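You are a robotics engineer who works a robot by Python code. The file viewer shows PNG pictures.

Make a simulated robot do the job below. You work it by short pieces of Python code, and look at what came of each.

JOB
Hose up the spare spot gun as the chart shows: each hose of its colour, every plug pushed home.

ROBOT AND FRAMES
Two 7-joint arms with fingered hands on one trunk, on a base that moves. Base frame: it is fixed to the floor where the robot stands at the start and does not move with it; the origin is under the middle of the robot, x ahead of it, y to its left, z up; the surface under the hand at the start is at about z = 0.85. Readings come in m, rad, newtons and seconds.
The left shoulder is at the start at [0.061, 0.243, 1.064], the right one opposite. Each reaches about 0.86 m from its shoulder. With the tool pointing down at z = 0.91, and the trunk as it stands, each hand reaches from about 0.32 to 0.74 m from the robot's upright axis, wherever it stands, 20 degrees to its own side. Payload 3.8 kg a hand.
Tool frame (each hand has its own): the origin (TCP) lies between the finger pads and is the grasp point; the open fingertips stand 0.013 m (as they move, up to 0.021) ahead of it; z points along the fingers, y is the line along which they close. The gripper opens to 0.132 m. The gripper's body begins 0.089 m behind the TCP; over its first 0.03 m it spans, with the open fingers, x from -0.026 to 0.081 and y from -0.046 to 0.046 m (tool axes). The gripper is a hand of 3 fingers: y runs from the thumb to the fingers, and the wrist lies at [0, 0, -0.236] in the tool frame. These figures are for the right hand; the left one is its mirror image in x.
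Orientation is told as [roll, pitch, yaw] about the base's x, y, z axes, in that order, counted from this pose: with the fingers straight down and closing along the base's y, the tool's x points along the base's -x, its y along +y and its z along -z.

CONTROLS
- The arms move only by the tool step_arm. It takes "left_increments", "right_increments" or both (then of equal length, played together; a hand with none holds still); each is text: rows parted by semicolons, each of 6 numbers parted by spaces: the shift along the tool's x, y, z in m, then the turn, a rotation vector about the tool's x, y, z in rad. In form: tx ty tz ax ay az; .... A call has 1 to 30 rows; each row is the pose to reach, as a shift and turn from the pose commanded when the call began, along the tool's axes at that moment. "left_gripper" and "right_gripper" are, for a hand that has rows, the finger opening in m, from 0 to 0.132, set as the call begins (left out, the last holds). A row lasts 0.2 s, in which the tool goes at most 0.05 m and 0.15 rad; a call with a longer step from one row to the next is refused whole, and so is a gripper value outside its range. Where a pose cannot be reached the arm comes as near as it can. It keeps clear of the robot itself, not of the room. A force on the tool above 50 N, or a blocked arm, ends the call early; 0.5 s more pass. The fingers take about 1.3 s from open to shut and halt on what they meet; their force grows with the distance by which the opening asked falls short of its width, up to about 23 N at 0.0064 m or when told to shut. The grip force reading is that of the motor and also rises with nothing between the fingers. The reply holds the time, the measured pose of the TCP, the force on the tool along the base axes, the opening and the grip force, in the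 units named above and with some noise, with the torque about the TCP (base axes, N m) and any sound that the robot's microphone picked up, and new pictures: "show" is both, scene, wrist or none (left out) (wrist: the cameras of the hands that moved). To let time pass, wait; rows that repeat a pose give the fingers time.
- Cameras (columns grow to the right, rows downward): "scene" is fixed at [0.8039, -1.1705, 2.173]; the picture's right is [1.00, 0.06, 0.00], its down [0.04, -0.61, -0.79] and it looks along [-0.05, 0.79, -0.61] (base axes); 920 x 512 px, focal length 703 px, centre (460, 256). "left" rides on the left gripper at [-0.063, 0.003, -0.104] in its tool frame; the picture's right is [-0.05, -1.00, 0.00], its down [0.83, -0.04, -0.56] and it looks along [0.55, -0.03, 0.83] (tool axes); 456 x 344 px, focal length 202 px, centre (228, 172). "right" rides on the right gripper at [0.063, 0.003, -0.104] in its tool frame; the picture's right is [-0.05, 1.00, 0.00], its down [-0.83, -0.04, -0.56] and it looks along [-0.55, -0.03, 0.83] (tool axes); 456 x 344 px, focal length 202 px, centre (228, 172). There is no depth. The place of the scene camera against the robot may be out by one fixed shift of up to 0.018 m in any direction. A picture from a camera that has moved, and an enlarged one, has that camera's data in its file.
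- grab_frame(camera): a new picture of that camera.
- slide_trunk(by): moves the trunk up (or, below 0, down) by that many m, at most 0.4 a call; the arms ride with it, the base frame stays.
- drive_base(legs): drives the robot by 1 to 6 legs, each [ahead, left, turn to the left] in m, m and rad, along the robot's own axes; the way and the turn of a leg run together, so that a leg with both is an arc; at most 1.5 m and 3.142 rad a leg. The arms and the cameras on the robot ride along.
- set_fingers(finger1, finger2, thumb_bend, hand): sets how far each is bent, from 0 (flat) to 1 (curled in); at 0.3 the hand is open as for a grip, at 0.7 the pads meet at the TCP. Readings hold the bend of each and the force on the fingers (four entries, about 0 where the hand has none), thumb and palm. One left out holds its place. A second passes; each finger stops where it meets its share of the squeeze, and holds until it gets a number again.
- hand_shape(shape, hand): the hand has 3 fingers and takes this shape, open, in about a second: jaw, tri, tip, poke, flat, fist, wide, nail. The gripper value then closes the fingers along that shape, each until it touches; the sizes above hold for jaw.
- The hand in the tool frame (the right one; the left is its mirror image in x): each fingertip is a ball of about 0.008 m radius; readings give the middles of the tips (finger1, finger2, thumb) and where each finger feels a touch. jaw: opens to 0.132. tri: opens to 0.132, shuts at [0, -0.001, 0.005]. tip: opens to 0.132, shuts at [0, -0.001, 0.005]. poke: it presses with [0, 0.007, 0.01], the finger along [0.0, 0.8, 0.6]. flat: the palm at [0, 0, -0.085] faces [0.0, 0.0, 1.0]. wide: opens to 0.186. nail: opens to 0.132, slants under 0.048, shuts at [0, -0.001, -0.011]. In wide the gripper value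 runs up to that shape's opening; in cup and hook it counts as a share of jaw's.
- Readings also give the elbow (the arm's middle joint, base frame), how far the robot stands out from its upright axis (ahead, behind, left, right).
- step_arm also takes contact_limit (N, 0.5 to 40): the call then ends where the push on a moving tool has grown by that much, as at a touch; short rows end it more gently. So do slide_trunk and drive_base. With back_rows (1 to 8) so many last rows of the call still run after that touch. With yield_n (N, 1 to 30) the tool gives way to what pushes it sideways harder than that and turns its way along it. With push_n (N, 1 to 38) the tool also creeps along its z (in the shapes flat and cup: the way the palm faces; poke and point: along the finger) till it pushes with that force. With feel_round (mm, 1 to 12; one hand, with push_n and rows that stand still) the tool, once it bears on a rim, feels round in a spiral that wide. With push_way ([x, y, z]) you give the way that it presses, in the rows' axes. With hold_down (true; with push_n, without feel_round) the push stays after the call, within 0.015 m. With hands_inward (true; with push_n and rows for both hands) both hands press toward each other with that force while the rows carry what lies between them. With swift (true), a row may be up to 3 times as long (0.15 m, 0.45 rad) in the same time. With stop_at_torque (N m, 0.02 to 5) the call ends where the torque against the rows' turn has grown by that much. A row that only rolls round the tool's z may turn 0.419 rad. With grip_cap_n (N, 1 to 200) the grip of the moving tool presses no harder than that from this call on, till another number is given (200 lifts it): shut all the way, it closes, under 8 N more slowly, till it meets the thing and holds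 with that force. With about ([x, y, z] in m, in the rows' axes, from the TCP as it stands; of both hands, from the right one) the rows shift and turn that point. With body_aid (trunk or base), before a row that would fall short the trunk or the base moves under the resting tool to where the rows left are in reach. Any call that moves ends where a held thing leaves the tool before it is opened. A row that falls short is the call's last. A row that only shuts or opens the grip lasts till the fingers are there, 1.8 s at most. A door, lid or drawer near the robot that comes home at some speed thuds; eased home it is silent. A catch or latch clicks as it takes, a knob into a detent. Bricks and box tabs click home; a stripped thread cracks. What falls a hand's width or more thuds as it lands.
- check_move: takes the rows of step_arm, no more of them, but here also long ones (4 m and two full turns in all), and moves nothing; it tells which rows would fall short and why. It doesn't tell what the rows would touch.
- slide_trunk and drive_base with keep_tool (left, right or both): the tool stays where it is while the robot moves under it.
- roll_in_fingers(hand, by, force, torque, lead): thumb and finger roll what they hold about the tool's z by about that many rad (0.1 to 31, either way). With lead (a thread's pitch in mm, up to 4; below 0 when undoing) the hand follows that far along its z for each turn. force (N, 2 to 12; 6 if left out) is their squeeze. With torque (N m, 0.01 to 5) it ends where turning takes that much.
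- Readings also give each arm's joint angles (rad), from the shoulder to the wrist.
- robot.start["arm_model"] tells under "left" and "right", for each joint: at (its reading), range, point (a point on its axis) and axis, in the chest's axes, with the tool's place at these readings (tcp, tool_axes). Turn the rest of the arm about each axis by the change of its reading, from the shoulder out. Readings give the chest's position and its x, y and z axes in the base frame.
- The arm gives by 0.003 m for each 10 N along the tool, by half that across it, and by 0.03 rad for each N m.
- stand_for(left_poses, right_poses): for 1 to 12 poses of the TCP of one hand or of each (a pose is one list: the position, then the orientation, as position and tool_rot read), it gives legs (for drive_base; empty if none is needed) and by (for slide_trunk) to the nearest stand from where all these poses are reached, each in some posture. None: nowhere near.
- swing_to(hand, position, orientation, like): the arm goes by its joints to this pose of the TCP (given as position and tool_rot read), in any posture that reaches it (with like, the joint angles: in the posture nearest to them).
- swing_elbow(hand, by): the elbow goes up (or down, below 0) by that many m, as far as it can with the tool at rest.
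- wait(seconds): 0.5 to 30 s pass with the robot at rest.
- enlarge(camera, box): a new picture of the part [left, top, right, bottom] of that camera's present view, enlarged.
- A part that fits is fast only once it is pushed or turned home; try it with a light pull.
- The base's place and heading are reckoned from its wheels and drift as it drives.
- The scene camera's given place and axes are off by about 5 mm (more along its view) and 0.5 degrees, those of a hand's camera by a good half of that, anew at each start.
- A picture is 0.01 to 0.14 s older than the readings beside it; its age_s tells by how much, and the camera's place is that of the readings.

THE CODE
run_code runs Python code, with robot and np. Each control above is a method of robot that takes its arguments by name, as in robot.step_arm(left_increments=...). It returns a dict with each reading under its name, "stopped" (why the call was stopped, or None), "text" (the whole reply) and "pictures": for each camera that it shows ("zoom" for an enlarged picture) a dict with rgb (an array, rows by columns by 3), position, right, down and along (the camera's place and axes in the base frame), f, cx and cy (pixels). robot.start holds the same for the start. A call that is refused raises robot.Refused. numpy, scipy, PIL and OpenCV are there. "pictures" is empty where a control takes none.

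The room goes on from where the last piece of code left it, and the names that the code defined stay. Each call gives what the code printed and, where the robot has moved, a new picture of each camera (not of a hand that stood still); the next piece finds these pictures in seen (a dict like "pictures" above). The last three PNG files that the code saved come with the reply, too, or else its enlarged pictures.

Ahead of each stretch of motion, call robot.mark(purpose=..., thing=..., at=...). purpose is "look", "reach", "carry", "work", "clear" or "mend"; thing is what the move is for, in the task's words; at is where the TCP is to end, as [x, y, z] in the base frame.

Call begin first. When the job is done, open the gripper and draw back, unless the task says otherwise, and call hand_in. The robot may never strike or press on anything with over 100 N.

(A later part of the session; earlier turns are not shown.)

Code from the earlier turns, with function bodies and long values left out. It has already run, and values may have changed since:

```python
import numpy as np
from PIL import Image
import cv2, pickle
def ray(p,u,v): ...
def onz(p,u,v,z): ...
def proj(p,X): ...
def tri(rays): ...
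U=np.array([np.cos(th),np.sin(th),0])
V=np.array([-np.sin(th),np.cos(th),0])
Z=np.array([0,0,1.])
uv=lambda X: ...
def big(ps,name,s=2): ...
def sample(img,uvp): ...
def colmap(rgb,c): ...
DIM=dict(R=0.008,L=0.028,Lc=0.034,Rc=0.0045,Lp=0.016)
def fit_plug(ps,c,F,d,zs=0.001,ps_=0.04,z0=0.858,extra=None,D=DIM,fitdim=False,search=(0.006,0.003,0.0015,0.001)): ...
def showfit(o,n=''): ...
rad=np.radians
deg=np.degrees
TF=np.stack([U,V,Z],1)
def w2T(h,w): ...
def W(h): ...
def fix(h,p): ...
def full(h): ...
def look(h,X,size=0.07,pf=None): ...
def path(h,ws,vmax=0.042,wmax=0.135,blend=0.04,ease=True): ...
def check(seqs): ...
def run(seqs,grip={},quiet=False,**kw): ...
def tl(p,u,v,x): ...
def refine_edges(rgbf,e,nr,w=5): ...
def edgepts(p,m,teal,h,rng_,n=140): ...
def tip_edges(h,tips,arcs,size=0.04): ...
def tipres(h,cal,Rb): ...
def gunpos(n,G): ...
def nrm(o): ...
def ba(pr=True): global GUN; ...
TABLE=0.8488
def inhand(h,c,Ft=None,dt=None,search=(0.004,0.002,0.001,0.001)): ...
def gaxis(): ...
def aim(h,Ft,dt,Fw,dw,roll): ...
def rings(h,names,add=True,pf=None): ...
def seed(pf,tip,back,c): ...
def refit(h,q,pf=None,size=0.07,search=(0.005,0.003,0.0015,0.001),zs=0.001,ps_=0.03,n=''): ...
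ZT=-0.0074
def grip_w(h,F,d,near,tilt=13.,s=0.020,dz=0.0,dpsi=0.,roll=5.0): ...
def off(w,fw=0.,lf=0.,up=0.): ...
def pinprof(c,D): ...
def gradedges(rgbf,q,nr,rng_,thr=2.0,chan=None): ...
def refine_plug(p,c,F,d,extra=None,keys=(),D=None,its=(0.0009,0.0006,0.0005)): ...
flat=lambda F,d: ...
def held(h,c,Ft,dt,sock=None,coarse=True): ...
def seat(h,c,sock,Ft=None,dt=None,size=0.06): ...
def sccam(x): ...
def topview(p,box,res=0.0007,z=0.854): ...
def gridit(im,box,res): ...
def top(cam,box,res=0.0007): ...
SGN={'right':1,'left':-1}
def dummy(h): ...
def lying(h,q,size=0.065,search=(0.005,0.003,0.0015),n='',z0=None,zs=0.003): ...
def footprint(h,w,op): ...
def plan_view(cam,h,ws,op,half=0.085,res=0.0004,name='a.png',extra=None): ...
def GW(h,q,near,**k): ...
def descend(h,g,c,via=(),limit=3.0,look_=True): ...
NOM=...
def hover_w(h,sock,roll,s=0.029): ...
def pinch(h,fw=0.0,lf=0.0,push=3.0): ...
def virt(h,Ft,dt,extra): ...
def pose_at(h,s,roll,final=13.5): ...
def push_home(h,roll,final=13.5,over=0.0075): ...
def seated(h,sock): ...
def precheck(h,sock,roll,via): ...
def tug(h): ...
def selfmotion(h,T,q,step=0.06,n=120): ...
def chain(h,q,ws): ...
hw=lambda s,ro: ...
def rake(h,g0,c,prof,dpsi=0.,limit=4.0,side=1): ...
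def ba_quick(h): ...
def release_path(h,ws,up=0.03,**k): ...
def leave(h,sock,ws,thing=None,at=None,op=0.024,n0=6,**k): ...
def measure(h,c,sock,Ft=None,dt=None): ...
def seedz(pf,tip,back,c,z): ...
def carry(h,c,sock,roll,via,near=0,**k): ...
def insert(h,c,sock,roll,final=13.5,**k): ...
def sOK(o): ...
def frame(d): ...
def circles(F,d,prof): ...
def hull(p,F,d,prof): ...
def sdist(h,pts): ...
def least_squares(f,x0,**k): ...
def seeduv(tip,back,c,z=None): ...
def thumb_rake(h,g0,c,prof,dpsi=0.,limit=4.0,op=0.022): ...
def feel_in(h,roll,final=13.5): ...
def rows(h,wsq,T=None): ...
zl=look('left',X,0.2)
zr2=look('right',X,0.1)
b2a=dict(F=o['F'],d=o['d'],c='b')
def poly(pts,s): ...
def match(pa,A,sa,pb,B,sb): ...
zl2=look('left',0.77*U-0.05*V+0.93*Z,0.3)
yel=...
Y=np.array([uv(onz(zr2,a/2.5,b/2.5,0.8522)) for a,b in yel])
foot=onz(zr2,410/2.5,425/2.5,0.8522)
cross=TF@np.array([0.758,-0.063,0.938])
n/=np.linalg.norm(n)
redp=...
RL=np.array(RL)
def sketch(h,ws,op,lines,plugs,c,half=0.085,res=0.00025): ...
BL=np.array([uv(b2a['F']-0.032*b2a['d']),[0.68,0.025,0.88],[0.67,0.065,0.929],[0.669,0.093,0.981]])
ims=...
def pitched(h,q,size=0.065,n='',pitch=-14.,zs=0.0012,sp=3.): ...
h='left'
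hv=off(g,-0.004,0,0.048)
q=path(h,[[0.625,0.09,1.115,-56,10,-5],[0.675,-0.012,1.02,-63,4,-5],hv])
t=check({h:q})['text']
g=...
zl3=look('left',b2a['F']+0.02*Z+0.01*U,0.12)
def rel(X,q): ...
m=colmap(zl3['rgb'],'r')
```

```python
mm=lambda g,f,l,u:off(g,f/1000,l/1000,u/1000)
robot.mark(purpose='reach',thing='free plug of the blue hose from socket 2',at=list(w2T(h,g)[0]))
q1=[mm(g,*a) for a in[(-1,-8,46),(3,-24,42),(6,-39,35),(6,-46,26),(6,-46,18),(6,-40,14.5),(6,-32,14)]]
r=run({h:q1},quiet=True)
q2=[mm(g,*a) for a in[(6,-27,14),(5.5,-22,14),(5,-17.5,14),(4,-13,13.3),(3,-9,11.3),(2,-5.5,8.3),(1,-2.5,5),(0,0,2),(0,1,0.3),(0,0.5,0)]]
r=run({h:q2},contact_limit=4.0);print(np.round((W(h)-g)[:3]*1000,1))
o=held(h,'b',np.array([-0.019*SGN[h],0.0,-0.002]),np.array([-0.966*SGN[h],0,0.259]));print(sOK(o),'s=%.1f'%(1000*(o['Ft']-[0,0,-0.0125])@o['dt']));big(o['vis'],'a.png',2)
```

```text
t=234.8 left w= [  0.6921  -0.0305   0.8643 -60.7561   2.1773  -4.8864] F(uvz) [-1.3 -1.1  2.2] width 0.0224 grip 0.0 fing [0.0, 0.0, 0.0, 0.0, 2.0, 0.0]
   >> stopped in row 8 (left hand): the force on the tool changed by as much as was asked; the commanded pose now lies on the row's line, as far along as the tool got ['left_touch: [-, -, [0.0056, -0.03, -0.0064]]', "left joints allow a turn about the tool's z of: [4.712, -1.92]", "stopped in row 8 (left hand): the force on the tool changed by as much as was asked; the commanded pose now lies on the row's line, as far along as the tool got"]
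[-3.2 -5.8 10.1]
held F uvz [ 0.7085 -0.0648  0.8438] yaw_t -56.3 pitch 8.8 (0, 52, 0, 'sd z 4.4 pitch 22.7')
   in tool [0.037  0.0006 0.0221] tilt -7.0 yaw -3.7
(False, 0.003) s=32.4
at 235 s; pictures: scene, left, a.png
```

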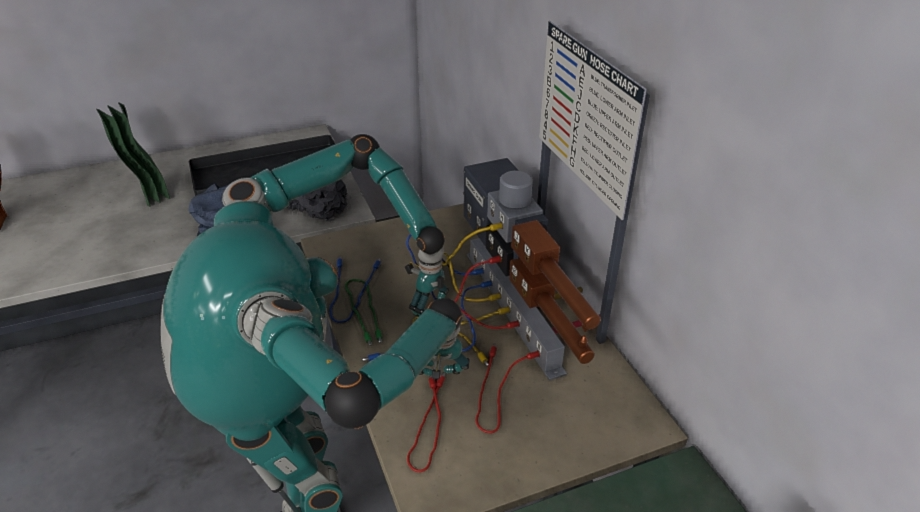

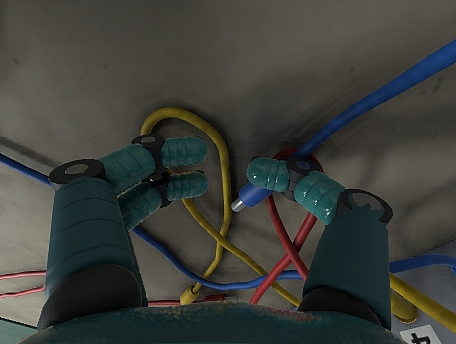

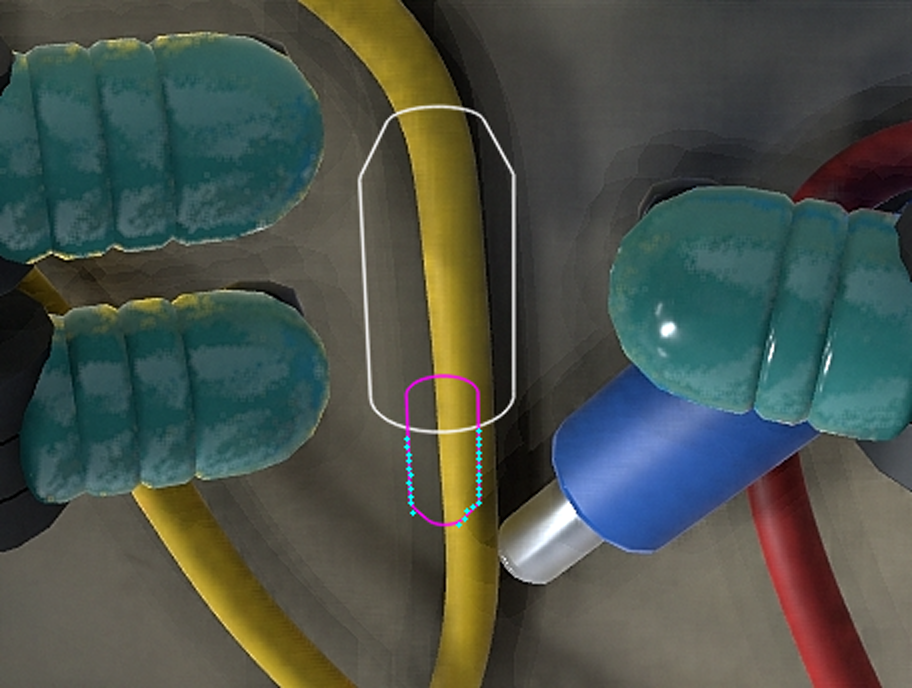

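```python
X=0.712*U-0.025*V+0.86*Z
zr=look('right',X,0.14);zl=look('left',X,0.16);big([zr],'a.png',2.5);big([zl],'b.png',2.5)
z=look('scene',0.75*U+0.03*V+0.93*Z,0.36);big([z],'c.png',1.5)
```

```text
at 235 s; pictures: a.png, b.png, c.png
```

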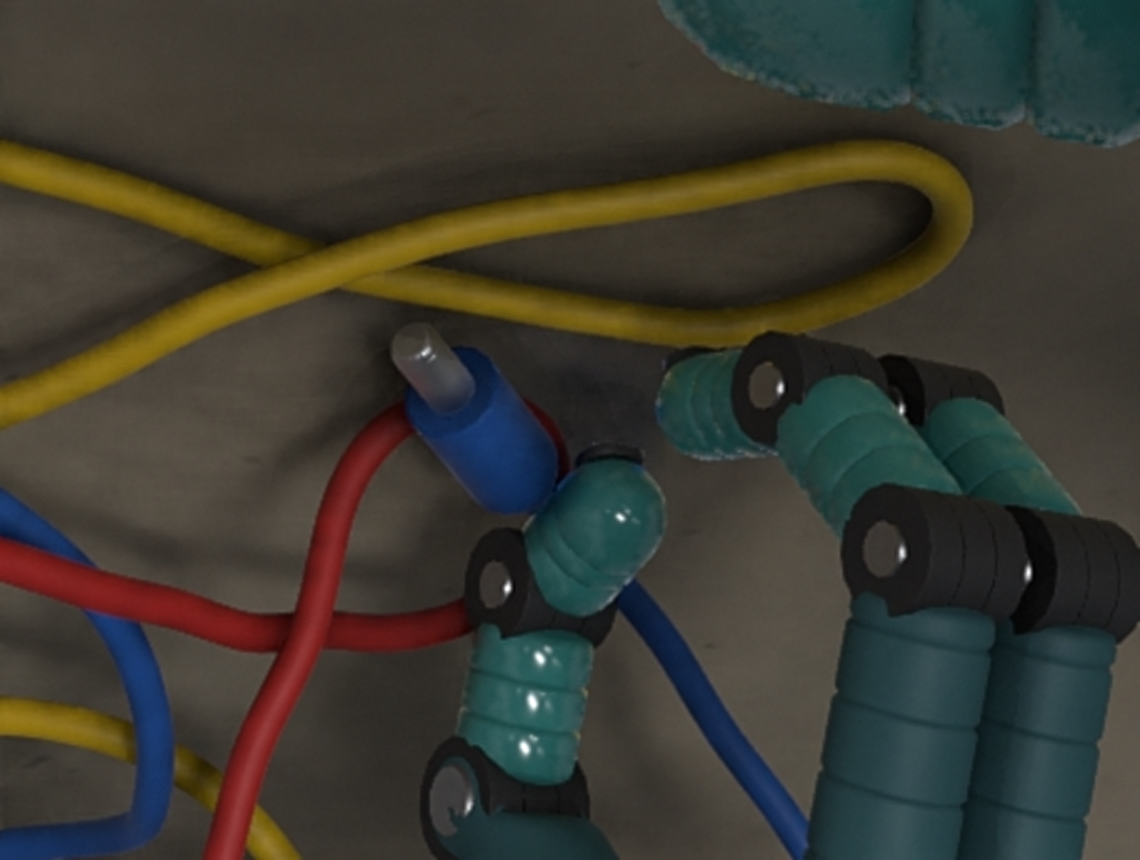

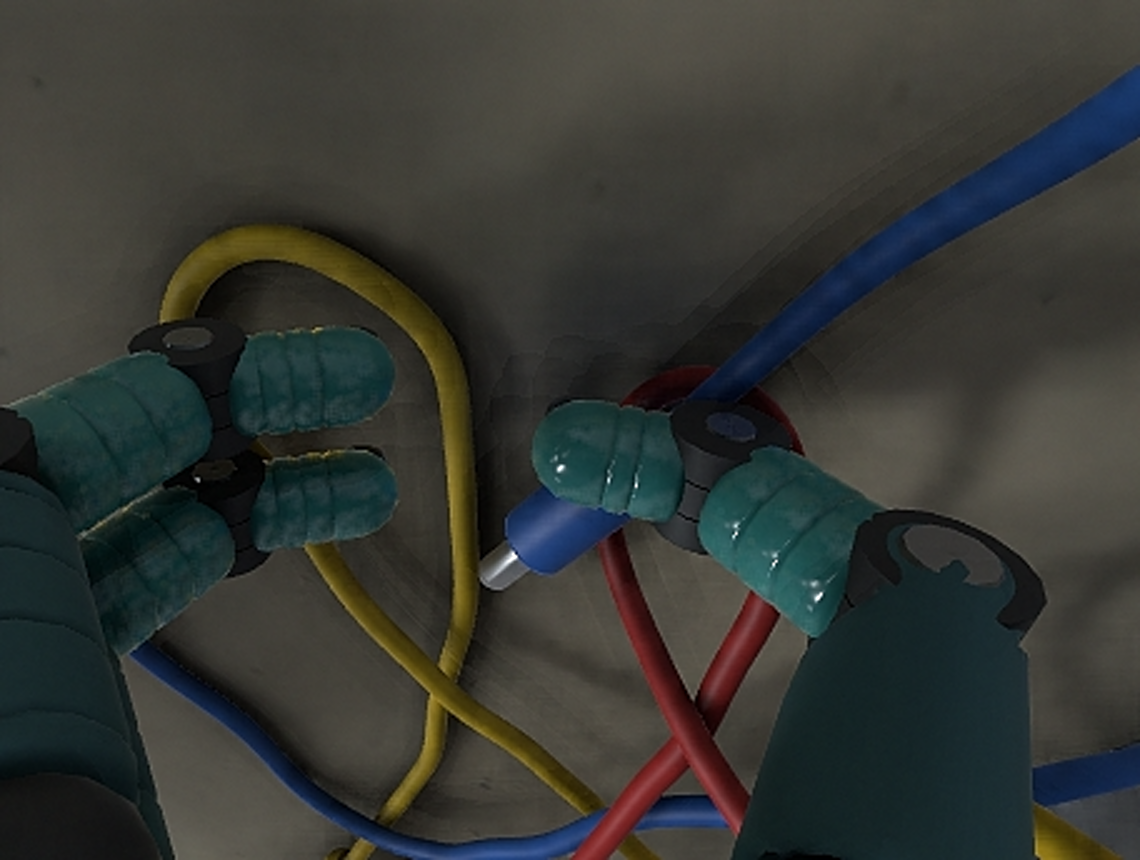

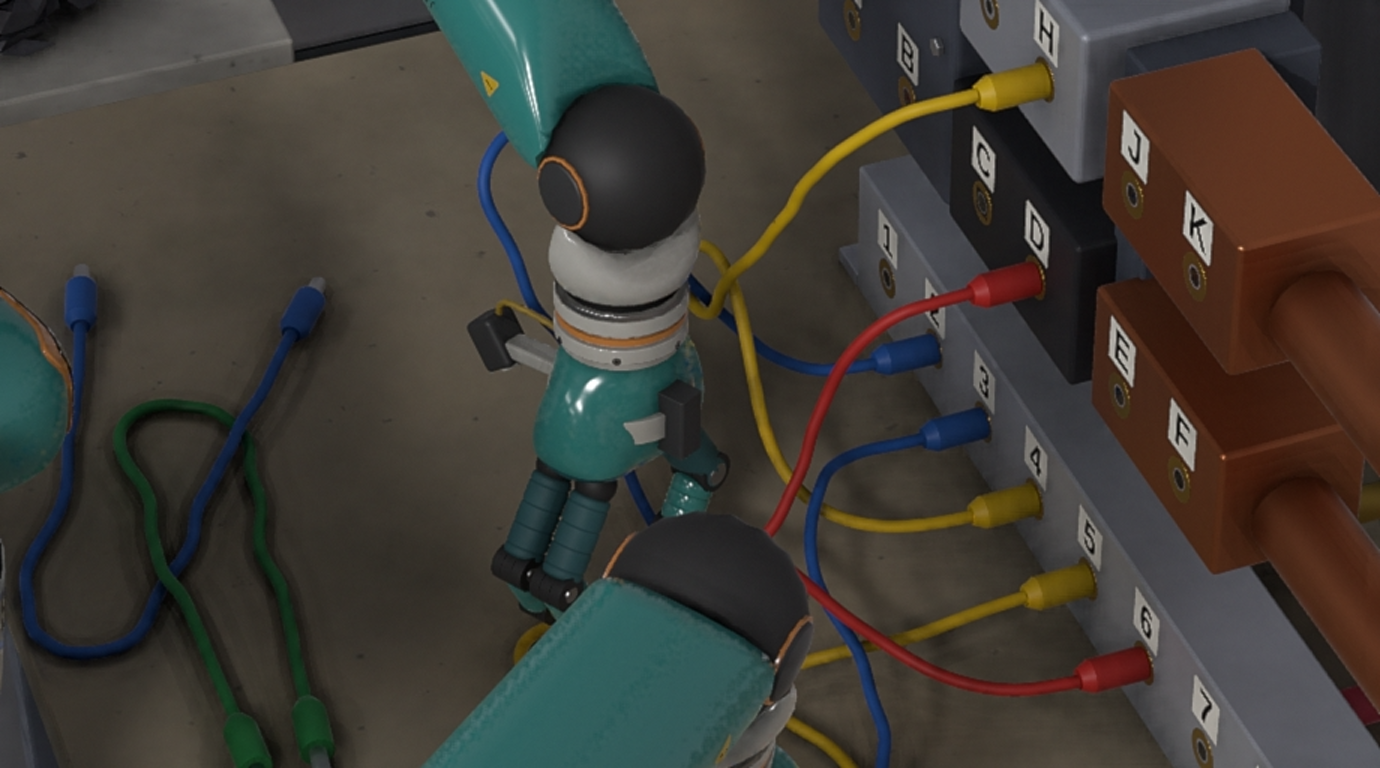

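```python
T,e1=tri([ray(zr,412/2.5,340/2.5),ray(zl,490/2.5,577/2.5)]);F,e2=tri([ray(zr,452/2.5,390/2.5),ray(zl,530/2.5,548/2.5)]);print(uv(T),uv(F),e1,e2)
d=TF@np.array([np.cos(rad(-108)),np.sin(rad(-108)),-0.24]);d/=np.linalg.norm(d)
o=fit_plug([zr,zl],'b',F,d,z0=None,search=(0.003,0.0015,0.001),extra=lambda F_,d_:np.array([(F_[2]-0.8566)/0.002]));showfit(o,'b2a');big(o['vis'],'b.png',1.5)
b2a.update(F=o['F'],d=o['d']);g=GW(h,b2a,-108,tilt=2.,dz=0.0047);print(g,W(h))
```

```text
[ 0.7208 -0.0665  0.8593] [ 0.7213 -0.0521  0.8617] [np.float64(0.0007647839006501129), np.float64(0.0007647839006504115)] [np.float64(0.0009267766171506658), np.float64(0.0009267766171509529)]
b2a F uvz [ 0.723  -0.0497  0.8585] yaw_t -77.7 pitch -29.6 [(83, 0.42), (84, 0.34)]
[  0.7172  -0.0305   0.8542 -77.6963   2.      -5.    ] [  0.6921  -0.0305   0.8643 -60.7561   2.1773  -4.8864]
at 235 s; pictures: b.png
```

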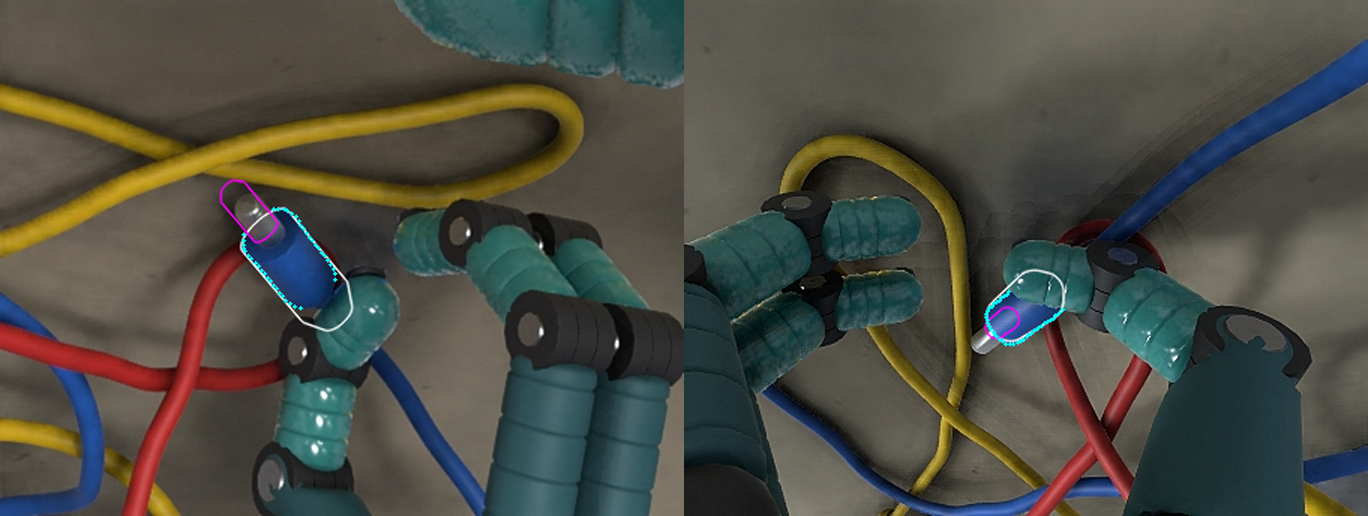

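```python
zr=look('right',F,0.07);zl=look('left',F,0.07)
F0=F.copy();d0=TF@np.array([np.cos(rad(-96)),np.sin(rad(-96)),-0.06]);d0/=np.linalg.norm(d0)
ex=lambda F_,d_:np.r_[(F_-F0)/0.0015,(d_-d0)/0.06]
o1=refine_plug(zr,'b',F0,d0,ex,its=(0.0015,0.001,0.0006));showfit(o1,'r');o2=refine_plug(zl,'b',F0,d0,ex,its=(0.0015,0.001,0.0006));showfit(o2,'l')
big(o1['vis']+o2['vis'],'b.png',1.5)
```

```text
r F uvz [ 0.7212 -0.0513  0.8607] yaw_t -93.5 pitch -5.5 (106, 46, 3, 'sd z 0.7 pitch 0.4')
l F uvz [ 0.723  -0.052   0.8599] yaw_t -94.8 pitch -3.8 (69, 58, 0, 'sd z 0.6 pitch 0.4')
at 235 s; pictures: b.png
```

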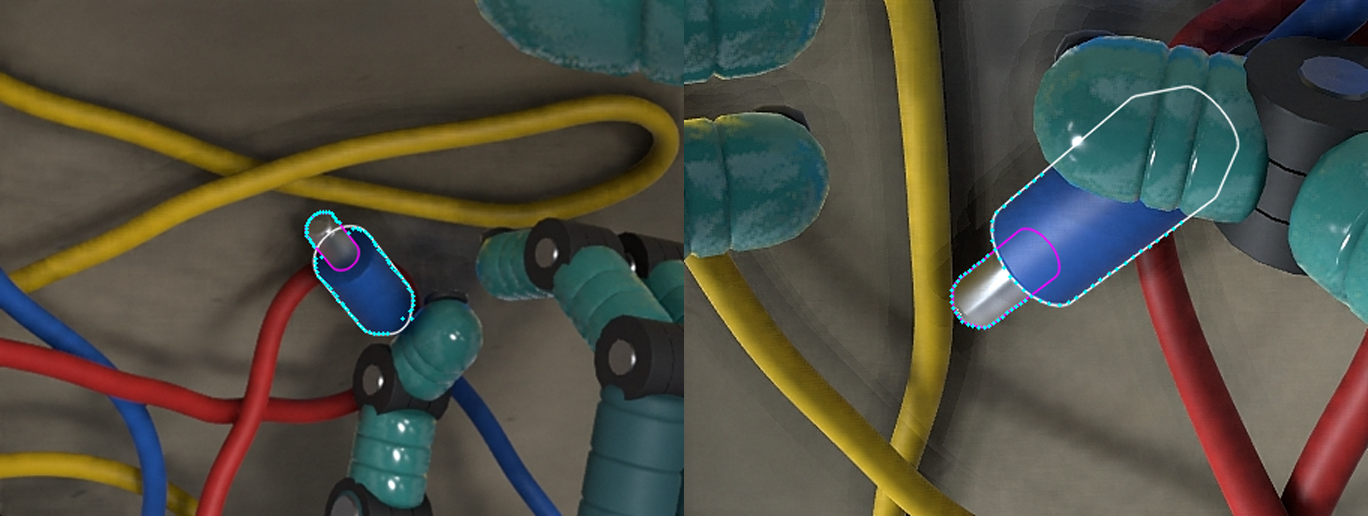

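```python
b2a.update(F=(o1['F']+o2['F'])/2,d=o2['d']);g=GW(h,b2a,-94,tilt=3.,dz=0.005);w0=W(h);print(g)
hv=mm(g,0,0,19);q=[w0+[0,0,0.004,0,0,0],w0+[0.001,0,0.009,-3,0,0]]+[w0+(hv-w0)*t+[0,0,(1-t)*0.011,0,0,0] for t in(0.25,0.45,0.65,0.85,0.97,1,1)]
robot.mark(purpose='mend',thing='line the hand up with the blue plug again',at=list(w2T(h,g)[0]))
r=run({h:q})
X=b2a['F']-0.01*b2a['d'];zr=look('right',X,0.12);zl=look('left',X,0.12);big([zr,zl],'a.png',1.5)
```

```text
[  0.7222  -0.0317   0.8545 -94.8407   3.      -5.    ]
t=236.8 left w= [  0.7221  -0.0306   0.8738 -94.5446   2.832   -4.9857] F(uvz) [-1.8  1.7  1. ] width 0.0224 grip 0.0 fing [0.0, 0.0, 0.0, 0.0, 0.0, 0.0]
   >> None ["left joints allow a turn about the tool's z of: [4.014, -2.443]"]
at 237 s; pictures: scene, left, a.png
```

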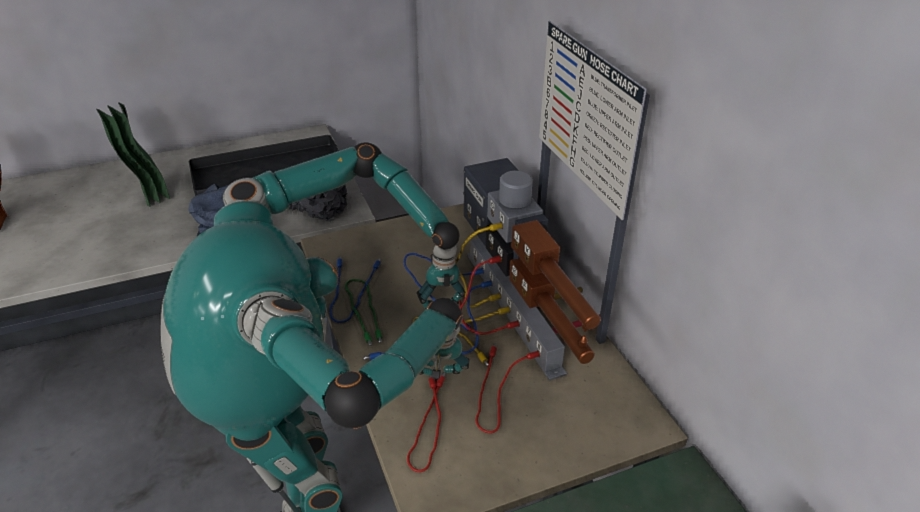

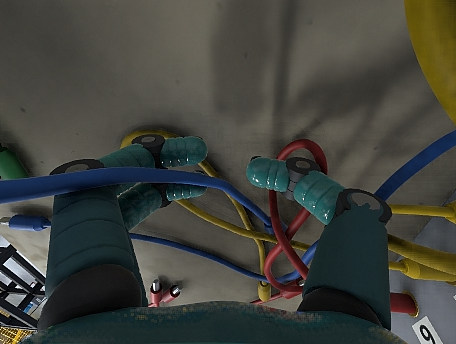

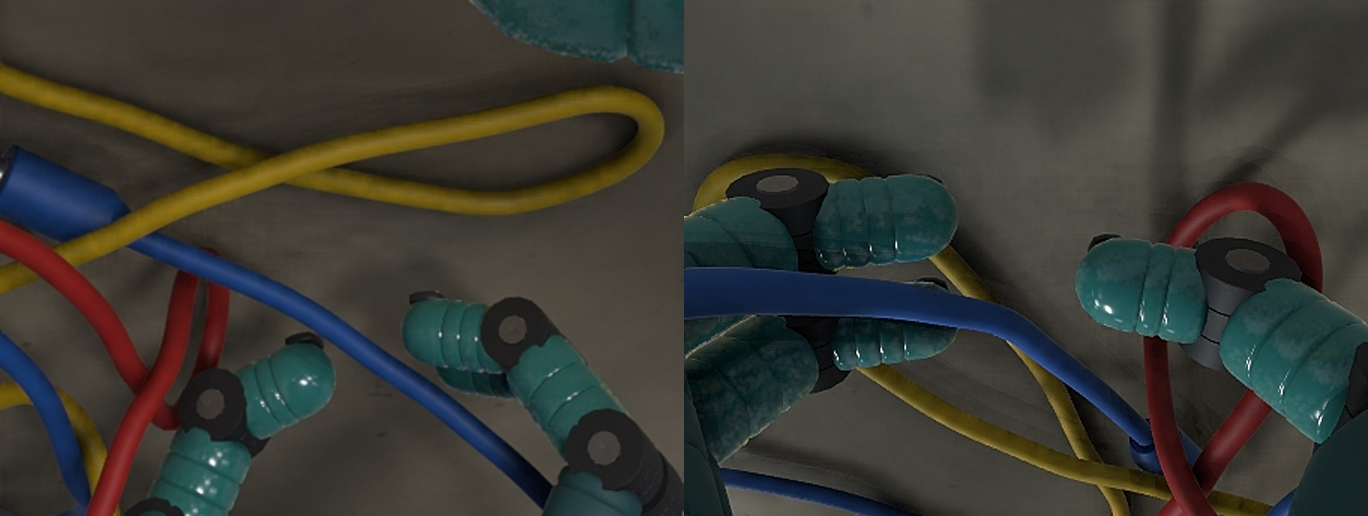

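```python
pr=full('right');pl=full('left');ps=look('scene',0.72*U+0.0*V+0.92*Z,0.4);big([pr],'a.png',3);big([pl],'b.png',3);big([ps],'c.png',1.5)
```

```text
at 237 s; pictures: a.png, b.png, c.png
```

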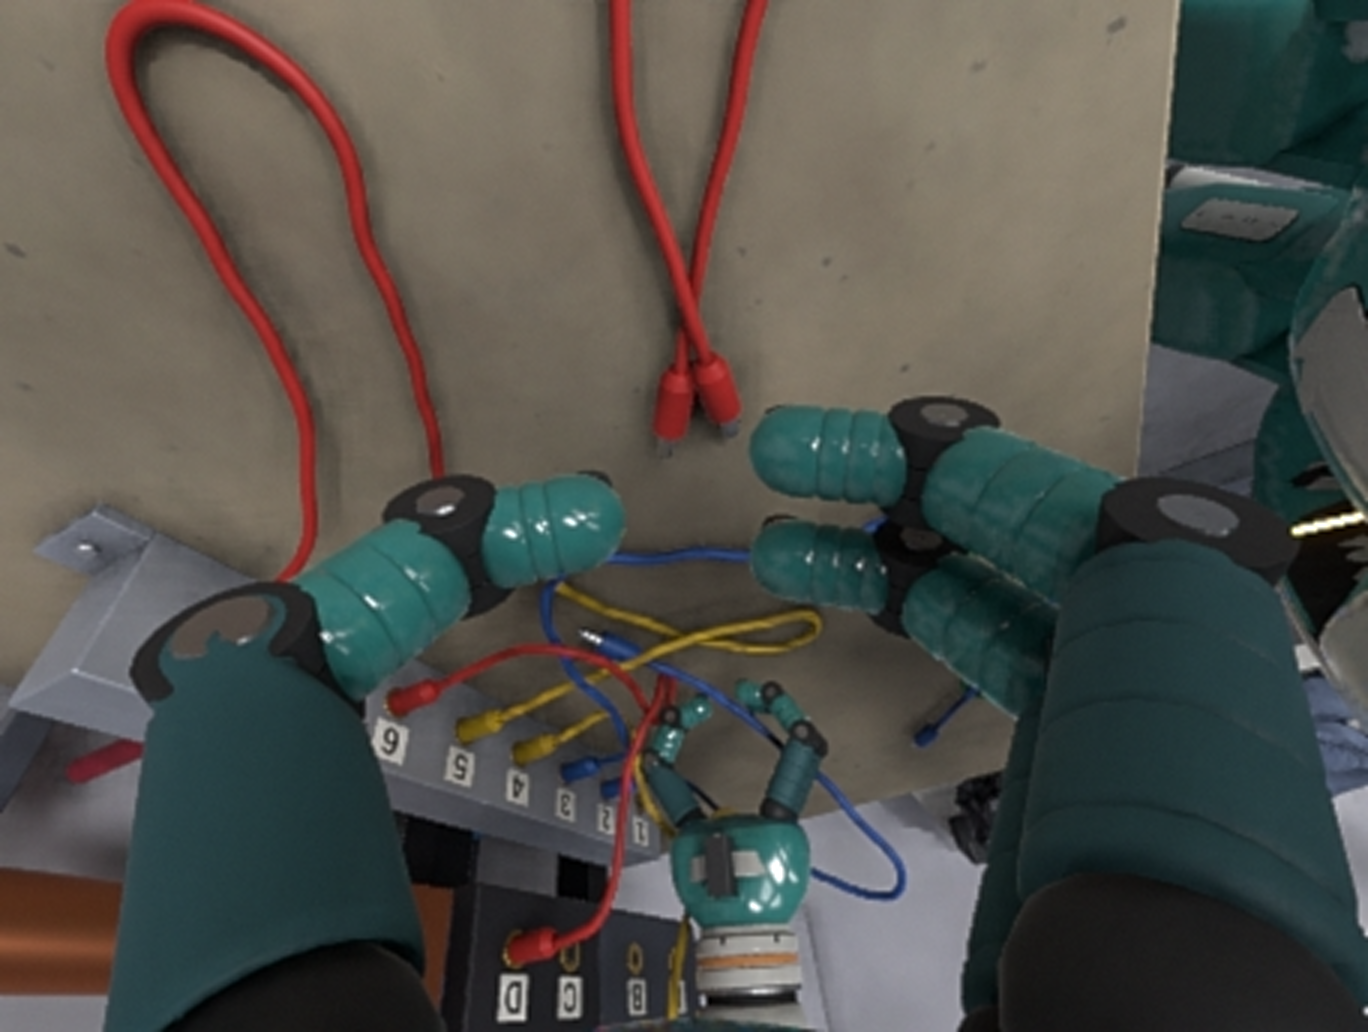

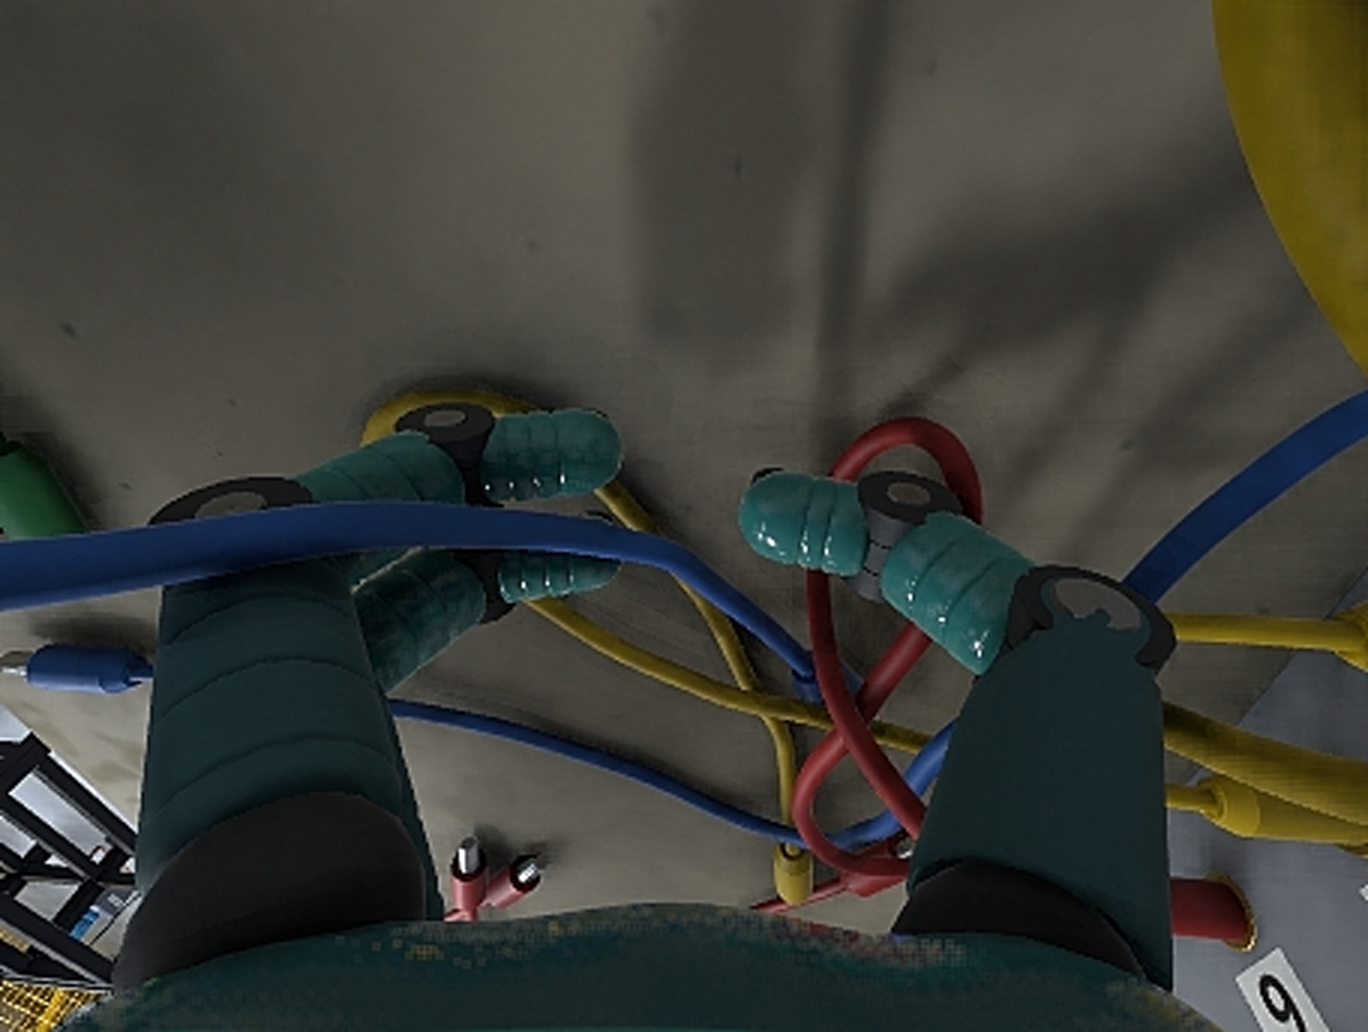

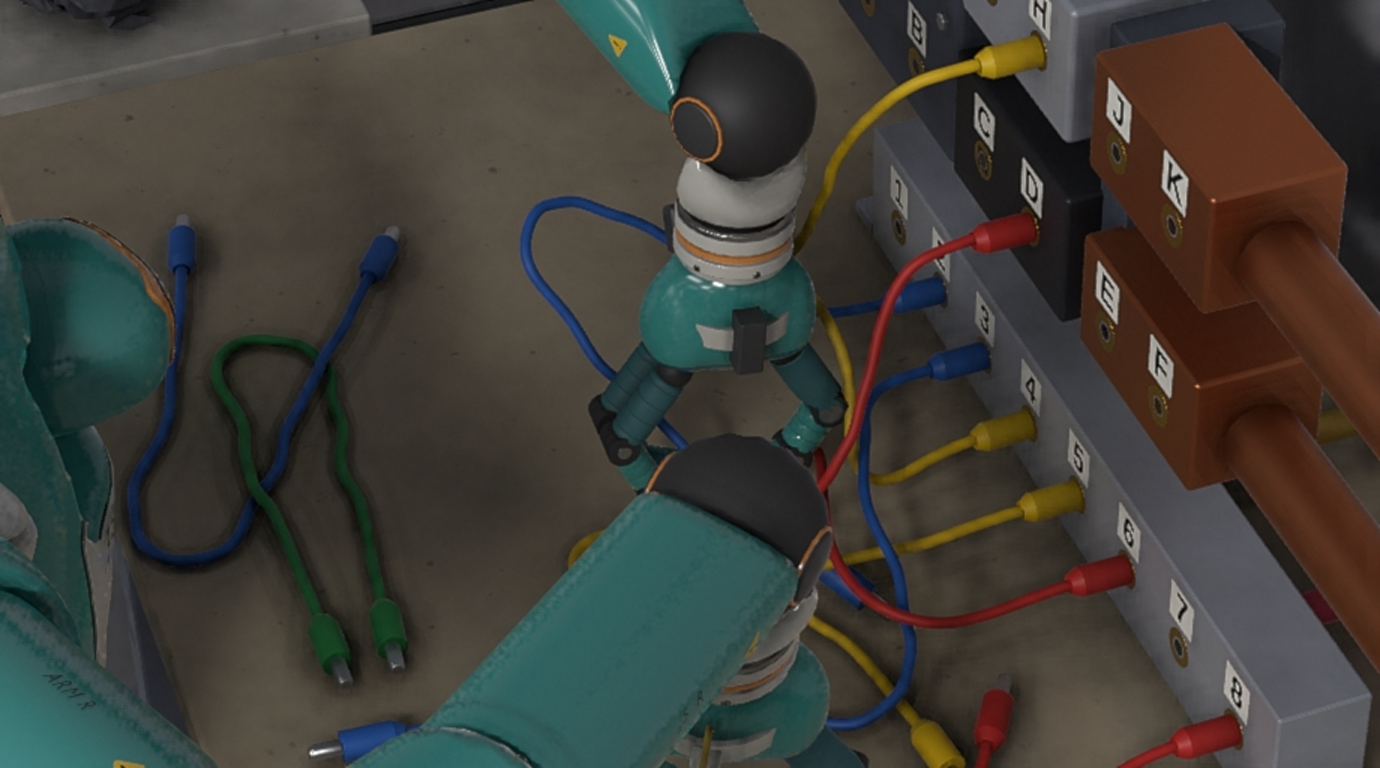

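```python
blueR=[(630,650),(660,668),(690,685),(720,702),(750,722),(780,745),(830,785),(870,830),(897,868),(898,885),(880,893),(850,888),(820,875)]
blueL=[(805,668),(770,630),(730,592),(680,555),(620,538),(540,530),(430,525),(300,535),(150,555),(0,575)]
blueS=[(690,448),(665,425),(610,378),(575,330),(540,280),(525,245),(535,212),(570,200),(620,215),(665,238)]
print('R-L');match(pr,blueR[:7],3,pl,blueL,3);print('R-S');match(pr,blueR[4:],3,ps,blueS,1.5)
print(uv(onz(pr,585/3,633/3,0.855)),uv(onz(pr,630/3,650/3,0.86)))
```

```text
R-L
[630. 650.] [([0.757, -0.104, 0.861], np.float64(1.4))]
[660. 668.] [([0.747, -0.083, 0.87], np.float64(0.1))]
[690. 685.] [([0.736, -0.061, 0.878], np.float64(0.1))]
[720. 702.] [([0.723, -0.04, 0.887], np.float64(0.0))]
[750. 722.] [([0.709, -0.024, 0.901], np.float64(0.0))]
[780. 745.] [([0.694, -0.01, 0.917], np.float64(0.0))]
[830. 785.] [([0.671, 0.005, 0.946], np.float64(0.8))]
R-S
[750. 722.] [([0.709, -0.023, 0.9], np.float64(0.1))]
[780. 745.] [([0.694, -0.012, 0.918], np.float64(0.0)), ([0.779, 0.273, 0.813], np.float64(0.1))]
[830. 785.] [([0.672, 0.013, 0.945], np.float64(0.0)), ([0.718, 0.211, 0.888], np.float64(0.1))]
[870. 830.] [([0.657, 0.031, 0.973], np.float64(0.0)), ([0.674, 0.118, 0.955], np.float64(0.1))]
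[897. 868.] [([0.65, 0.047, 0.995], np.float64(0.0)), ([0.651, 0.053, 0.994], np.float64(0.1))]
[898. 885.] [([0.643, -0.007, 1.012], np.float64(0.0)), ([0.653, 0.051, 1.004], np.float64(0.0))]
[880. 893.] [([0.643, -0.061, 1.022], np.float64(0.0)), ([0.669, 0.065, 1.005], np.float64(0.0))]
[850. 888.] [([0.648, -0.102, 1.023], np.float64(0.1)), ([0.689, 0.068, 0.998], np.float64(0.0))]
[820. 875.] [([0.656, -0.118, 1.018], np.float64(0.1)), ([0.708, 0.065, 0.987], np.float64(0.1))]
[ 0.7753 -0.1329  0.855 ] [ 0.759  -0.1023  0.86  ]
at 237 s; pictures: none, as the robot has not moved
```

```python
w0=W(h);Xp=np.array([0.7215,-0.0375,0.889]);wp=np.array([0,0,0,-80,-2,-5.]);Rm=w2T(h,wp)[1];wp[:3]=Xp-TF.T@(Rm@np.array([0,-0.001,-0.0095]));print(w0,wp)
robot.mark(purpose='mend',thing='draw the blue plug out by its hose',at=list(TF@np.array([0.605,0.115,0.868])))
r=run({h:[w0+(wp-w0)*0.5,wp,wp]},{h:0.012},quiet=True)
r=run({h:[wp]},{h:0.0})
X=TF@Xp;zr=look('right',X,0.14);zl=look('left',X,0.1);big([zr,zl],'a.png',1.5)
```

```text
[  0.7221  -0.0306   0.8738 -94.5446   2.832   -4.9857] [  0.7196  -0.0375   0.8796 -80.      -2.      -5.    ]
t=238.6 left w= [  0.719   -0.0387   0.8787 -80.1181  -1.7986  -5.2397] F(uvz) [-1.2  0.6  0. ] width 0.0014 grip 0.0 fing [0.0, 0.0, 0.0, 0.0, 0.0, 0.0]
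   >> None ["left joints allow a turn about the tool's z of: [4.363, -2.094]"]
at 239 s; pictures: scene, left, a.png
```

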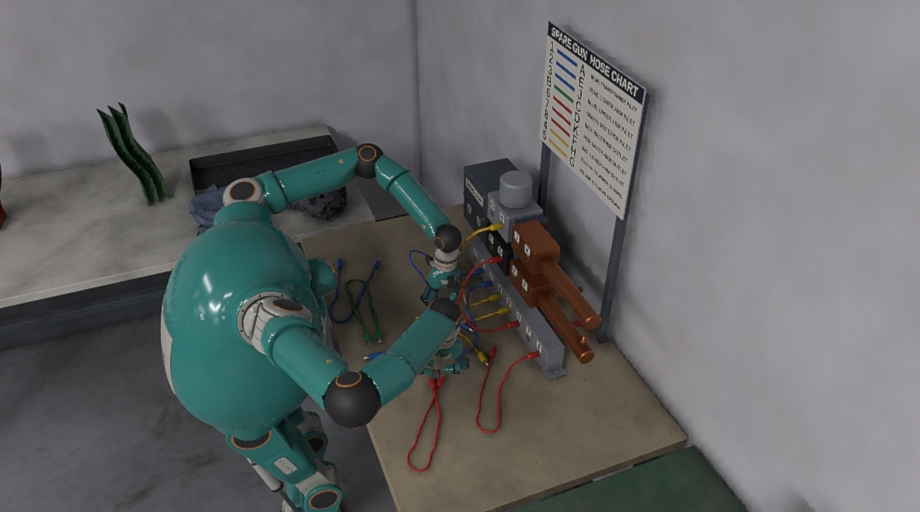

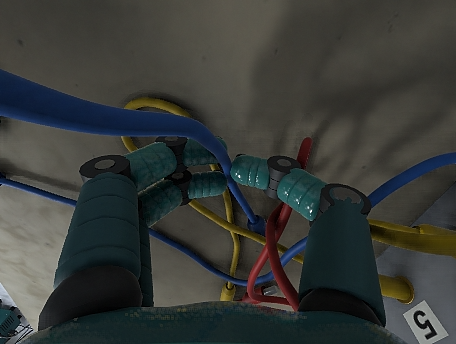

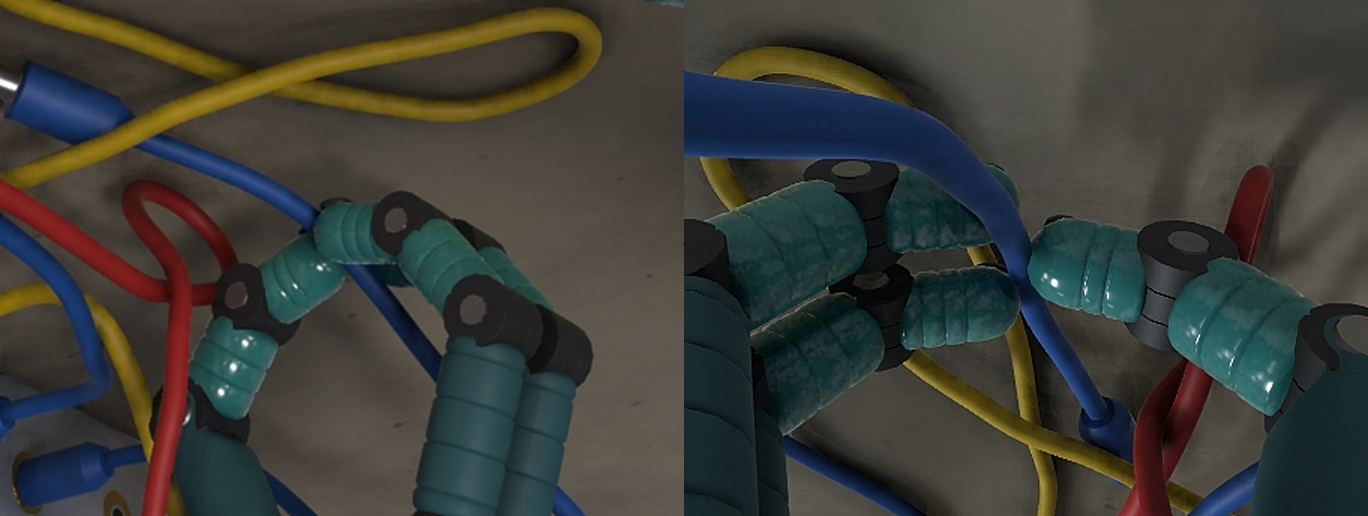

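```python
robot.mark(purpose='mend',thing='draw the blue plug out by its hose',at=list(TF@np.array([0.615,0.105,0.868])))
q=path(h,[[0.685,0.005,0.877,-68,-2,-5],[0.615,0.105,0.868,-58,0,-5]],vmax=0.022);t=check({h:q})['text'];print(t[:100])
r=run({h:q})
X=TF@np.array([0.68,0.0,0.86]);zr=look('right',X,0.3);pl=full('left');big([zr,pl],'a.png',1.7);ps=look('scene',0.72*U+0.05*V+0.92*Z,0.4);big([ps],'c.png',1.5)
```

```text
every row is in reach
left fingertips at the last pose, as now bent (base frame): [[0.497, 0.359, 0.
t=241.4 left w= [  0.6172   0.1063   0.8693 -58.3797  -0.6761  -5.4013] F(uvz) [ 2.9 -1.1 -0.2] width 0.0 grip 22.9 fing [0.0, 0.0, 0.0, 0.0, 0.0, 0.0]
   >> None ["left joints allow a turn about the tool's z of: [4.887, -1.396]"]
at 242 s; pictures: scene, left, a.png, c.png
```

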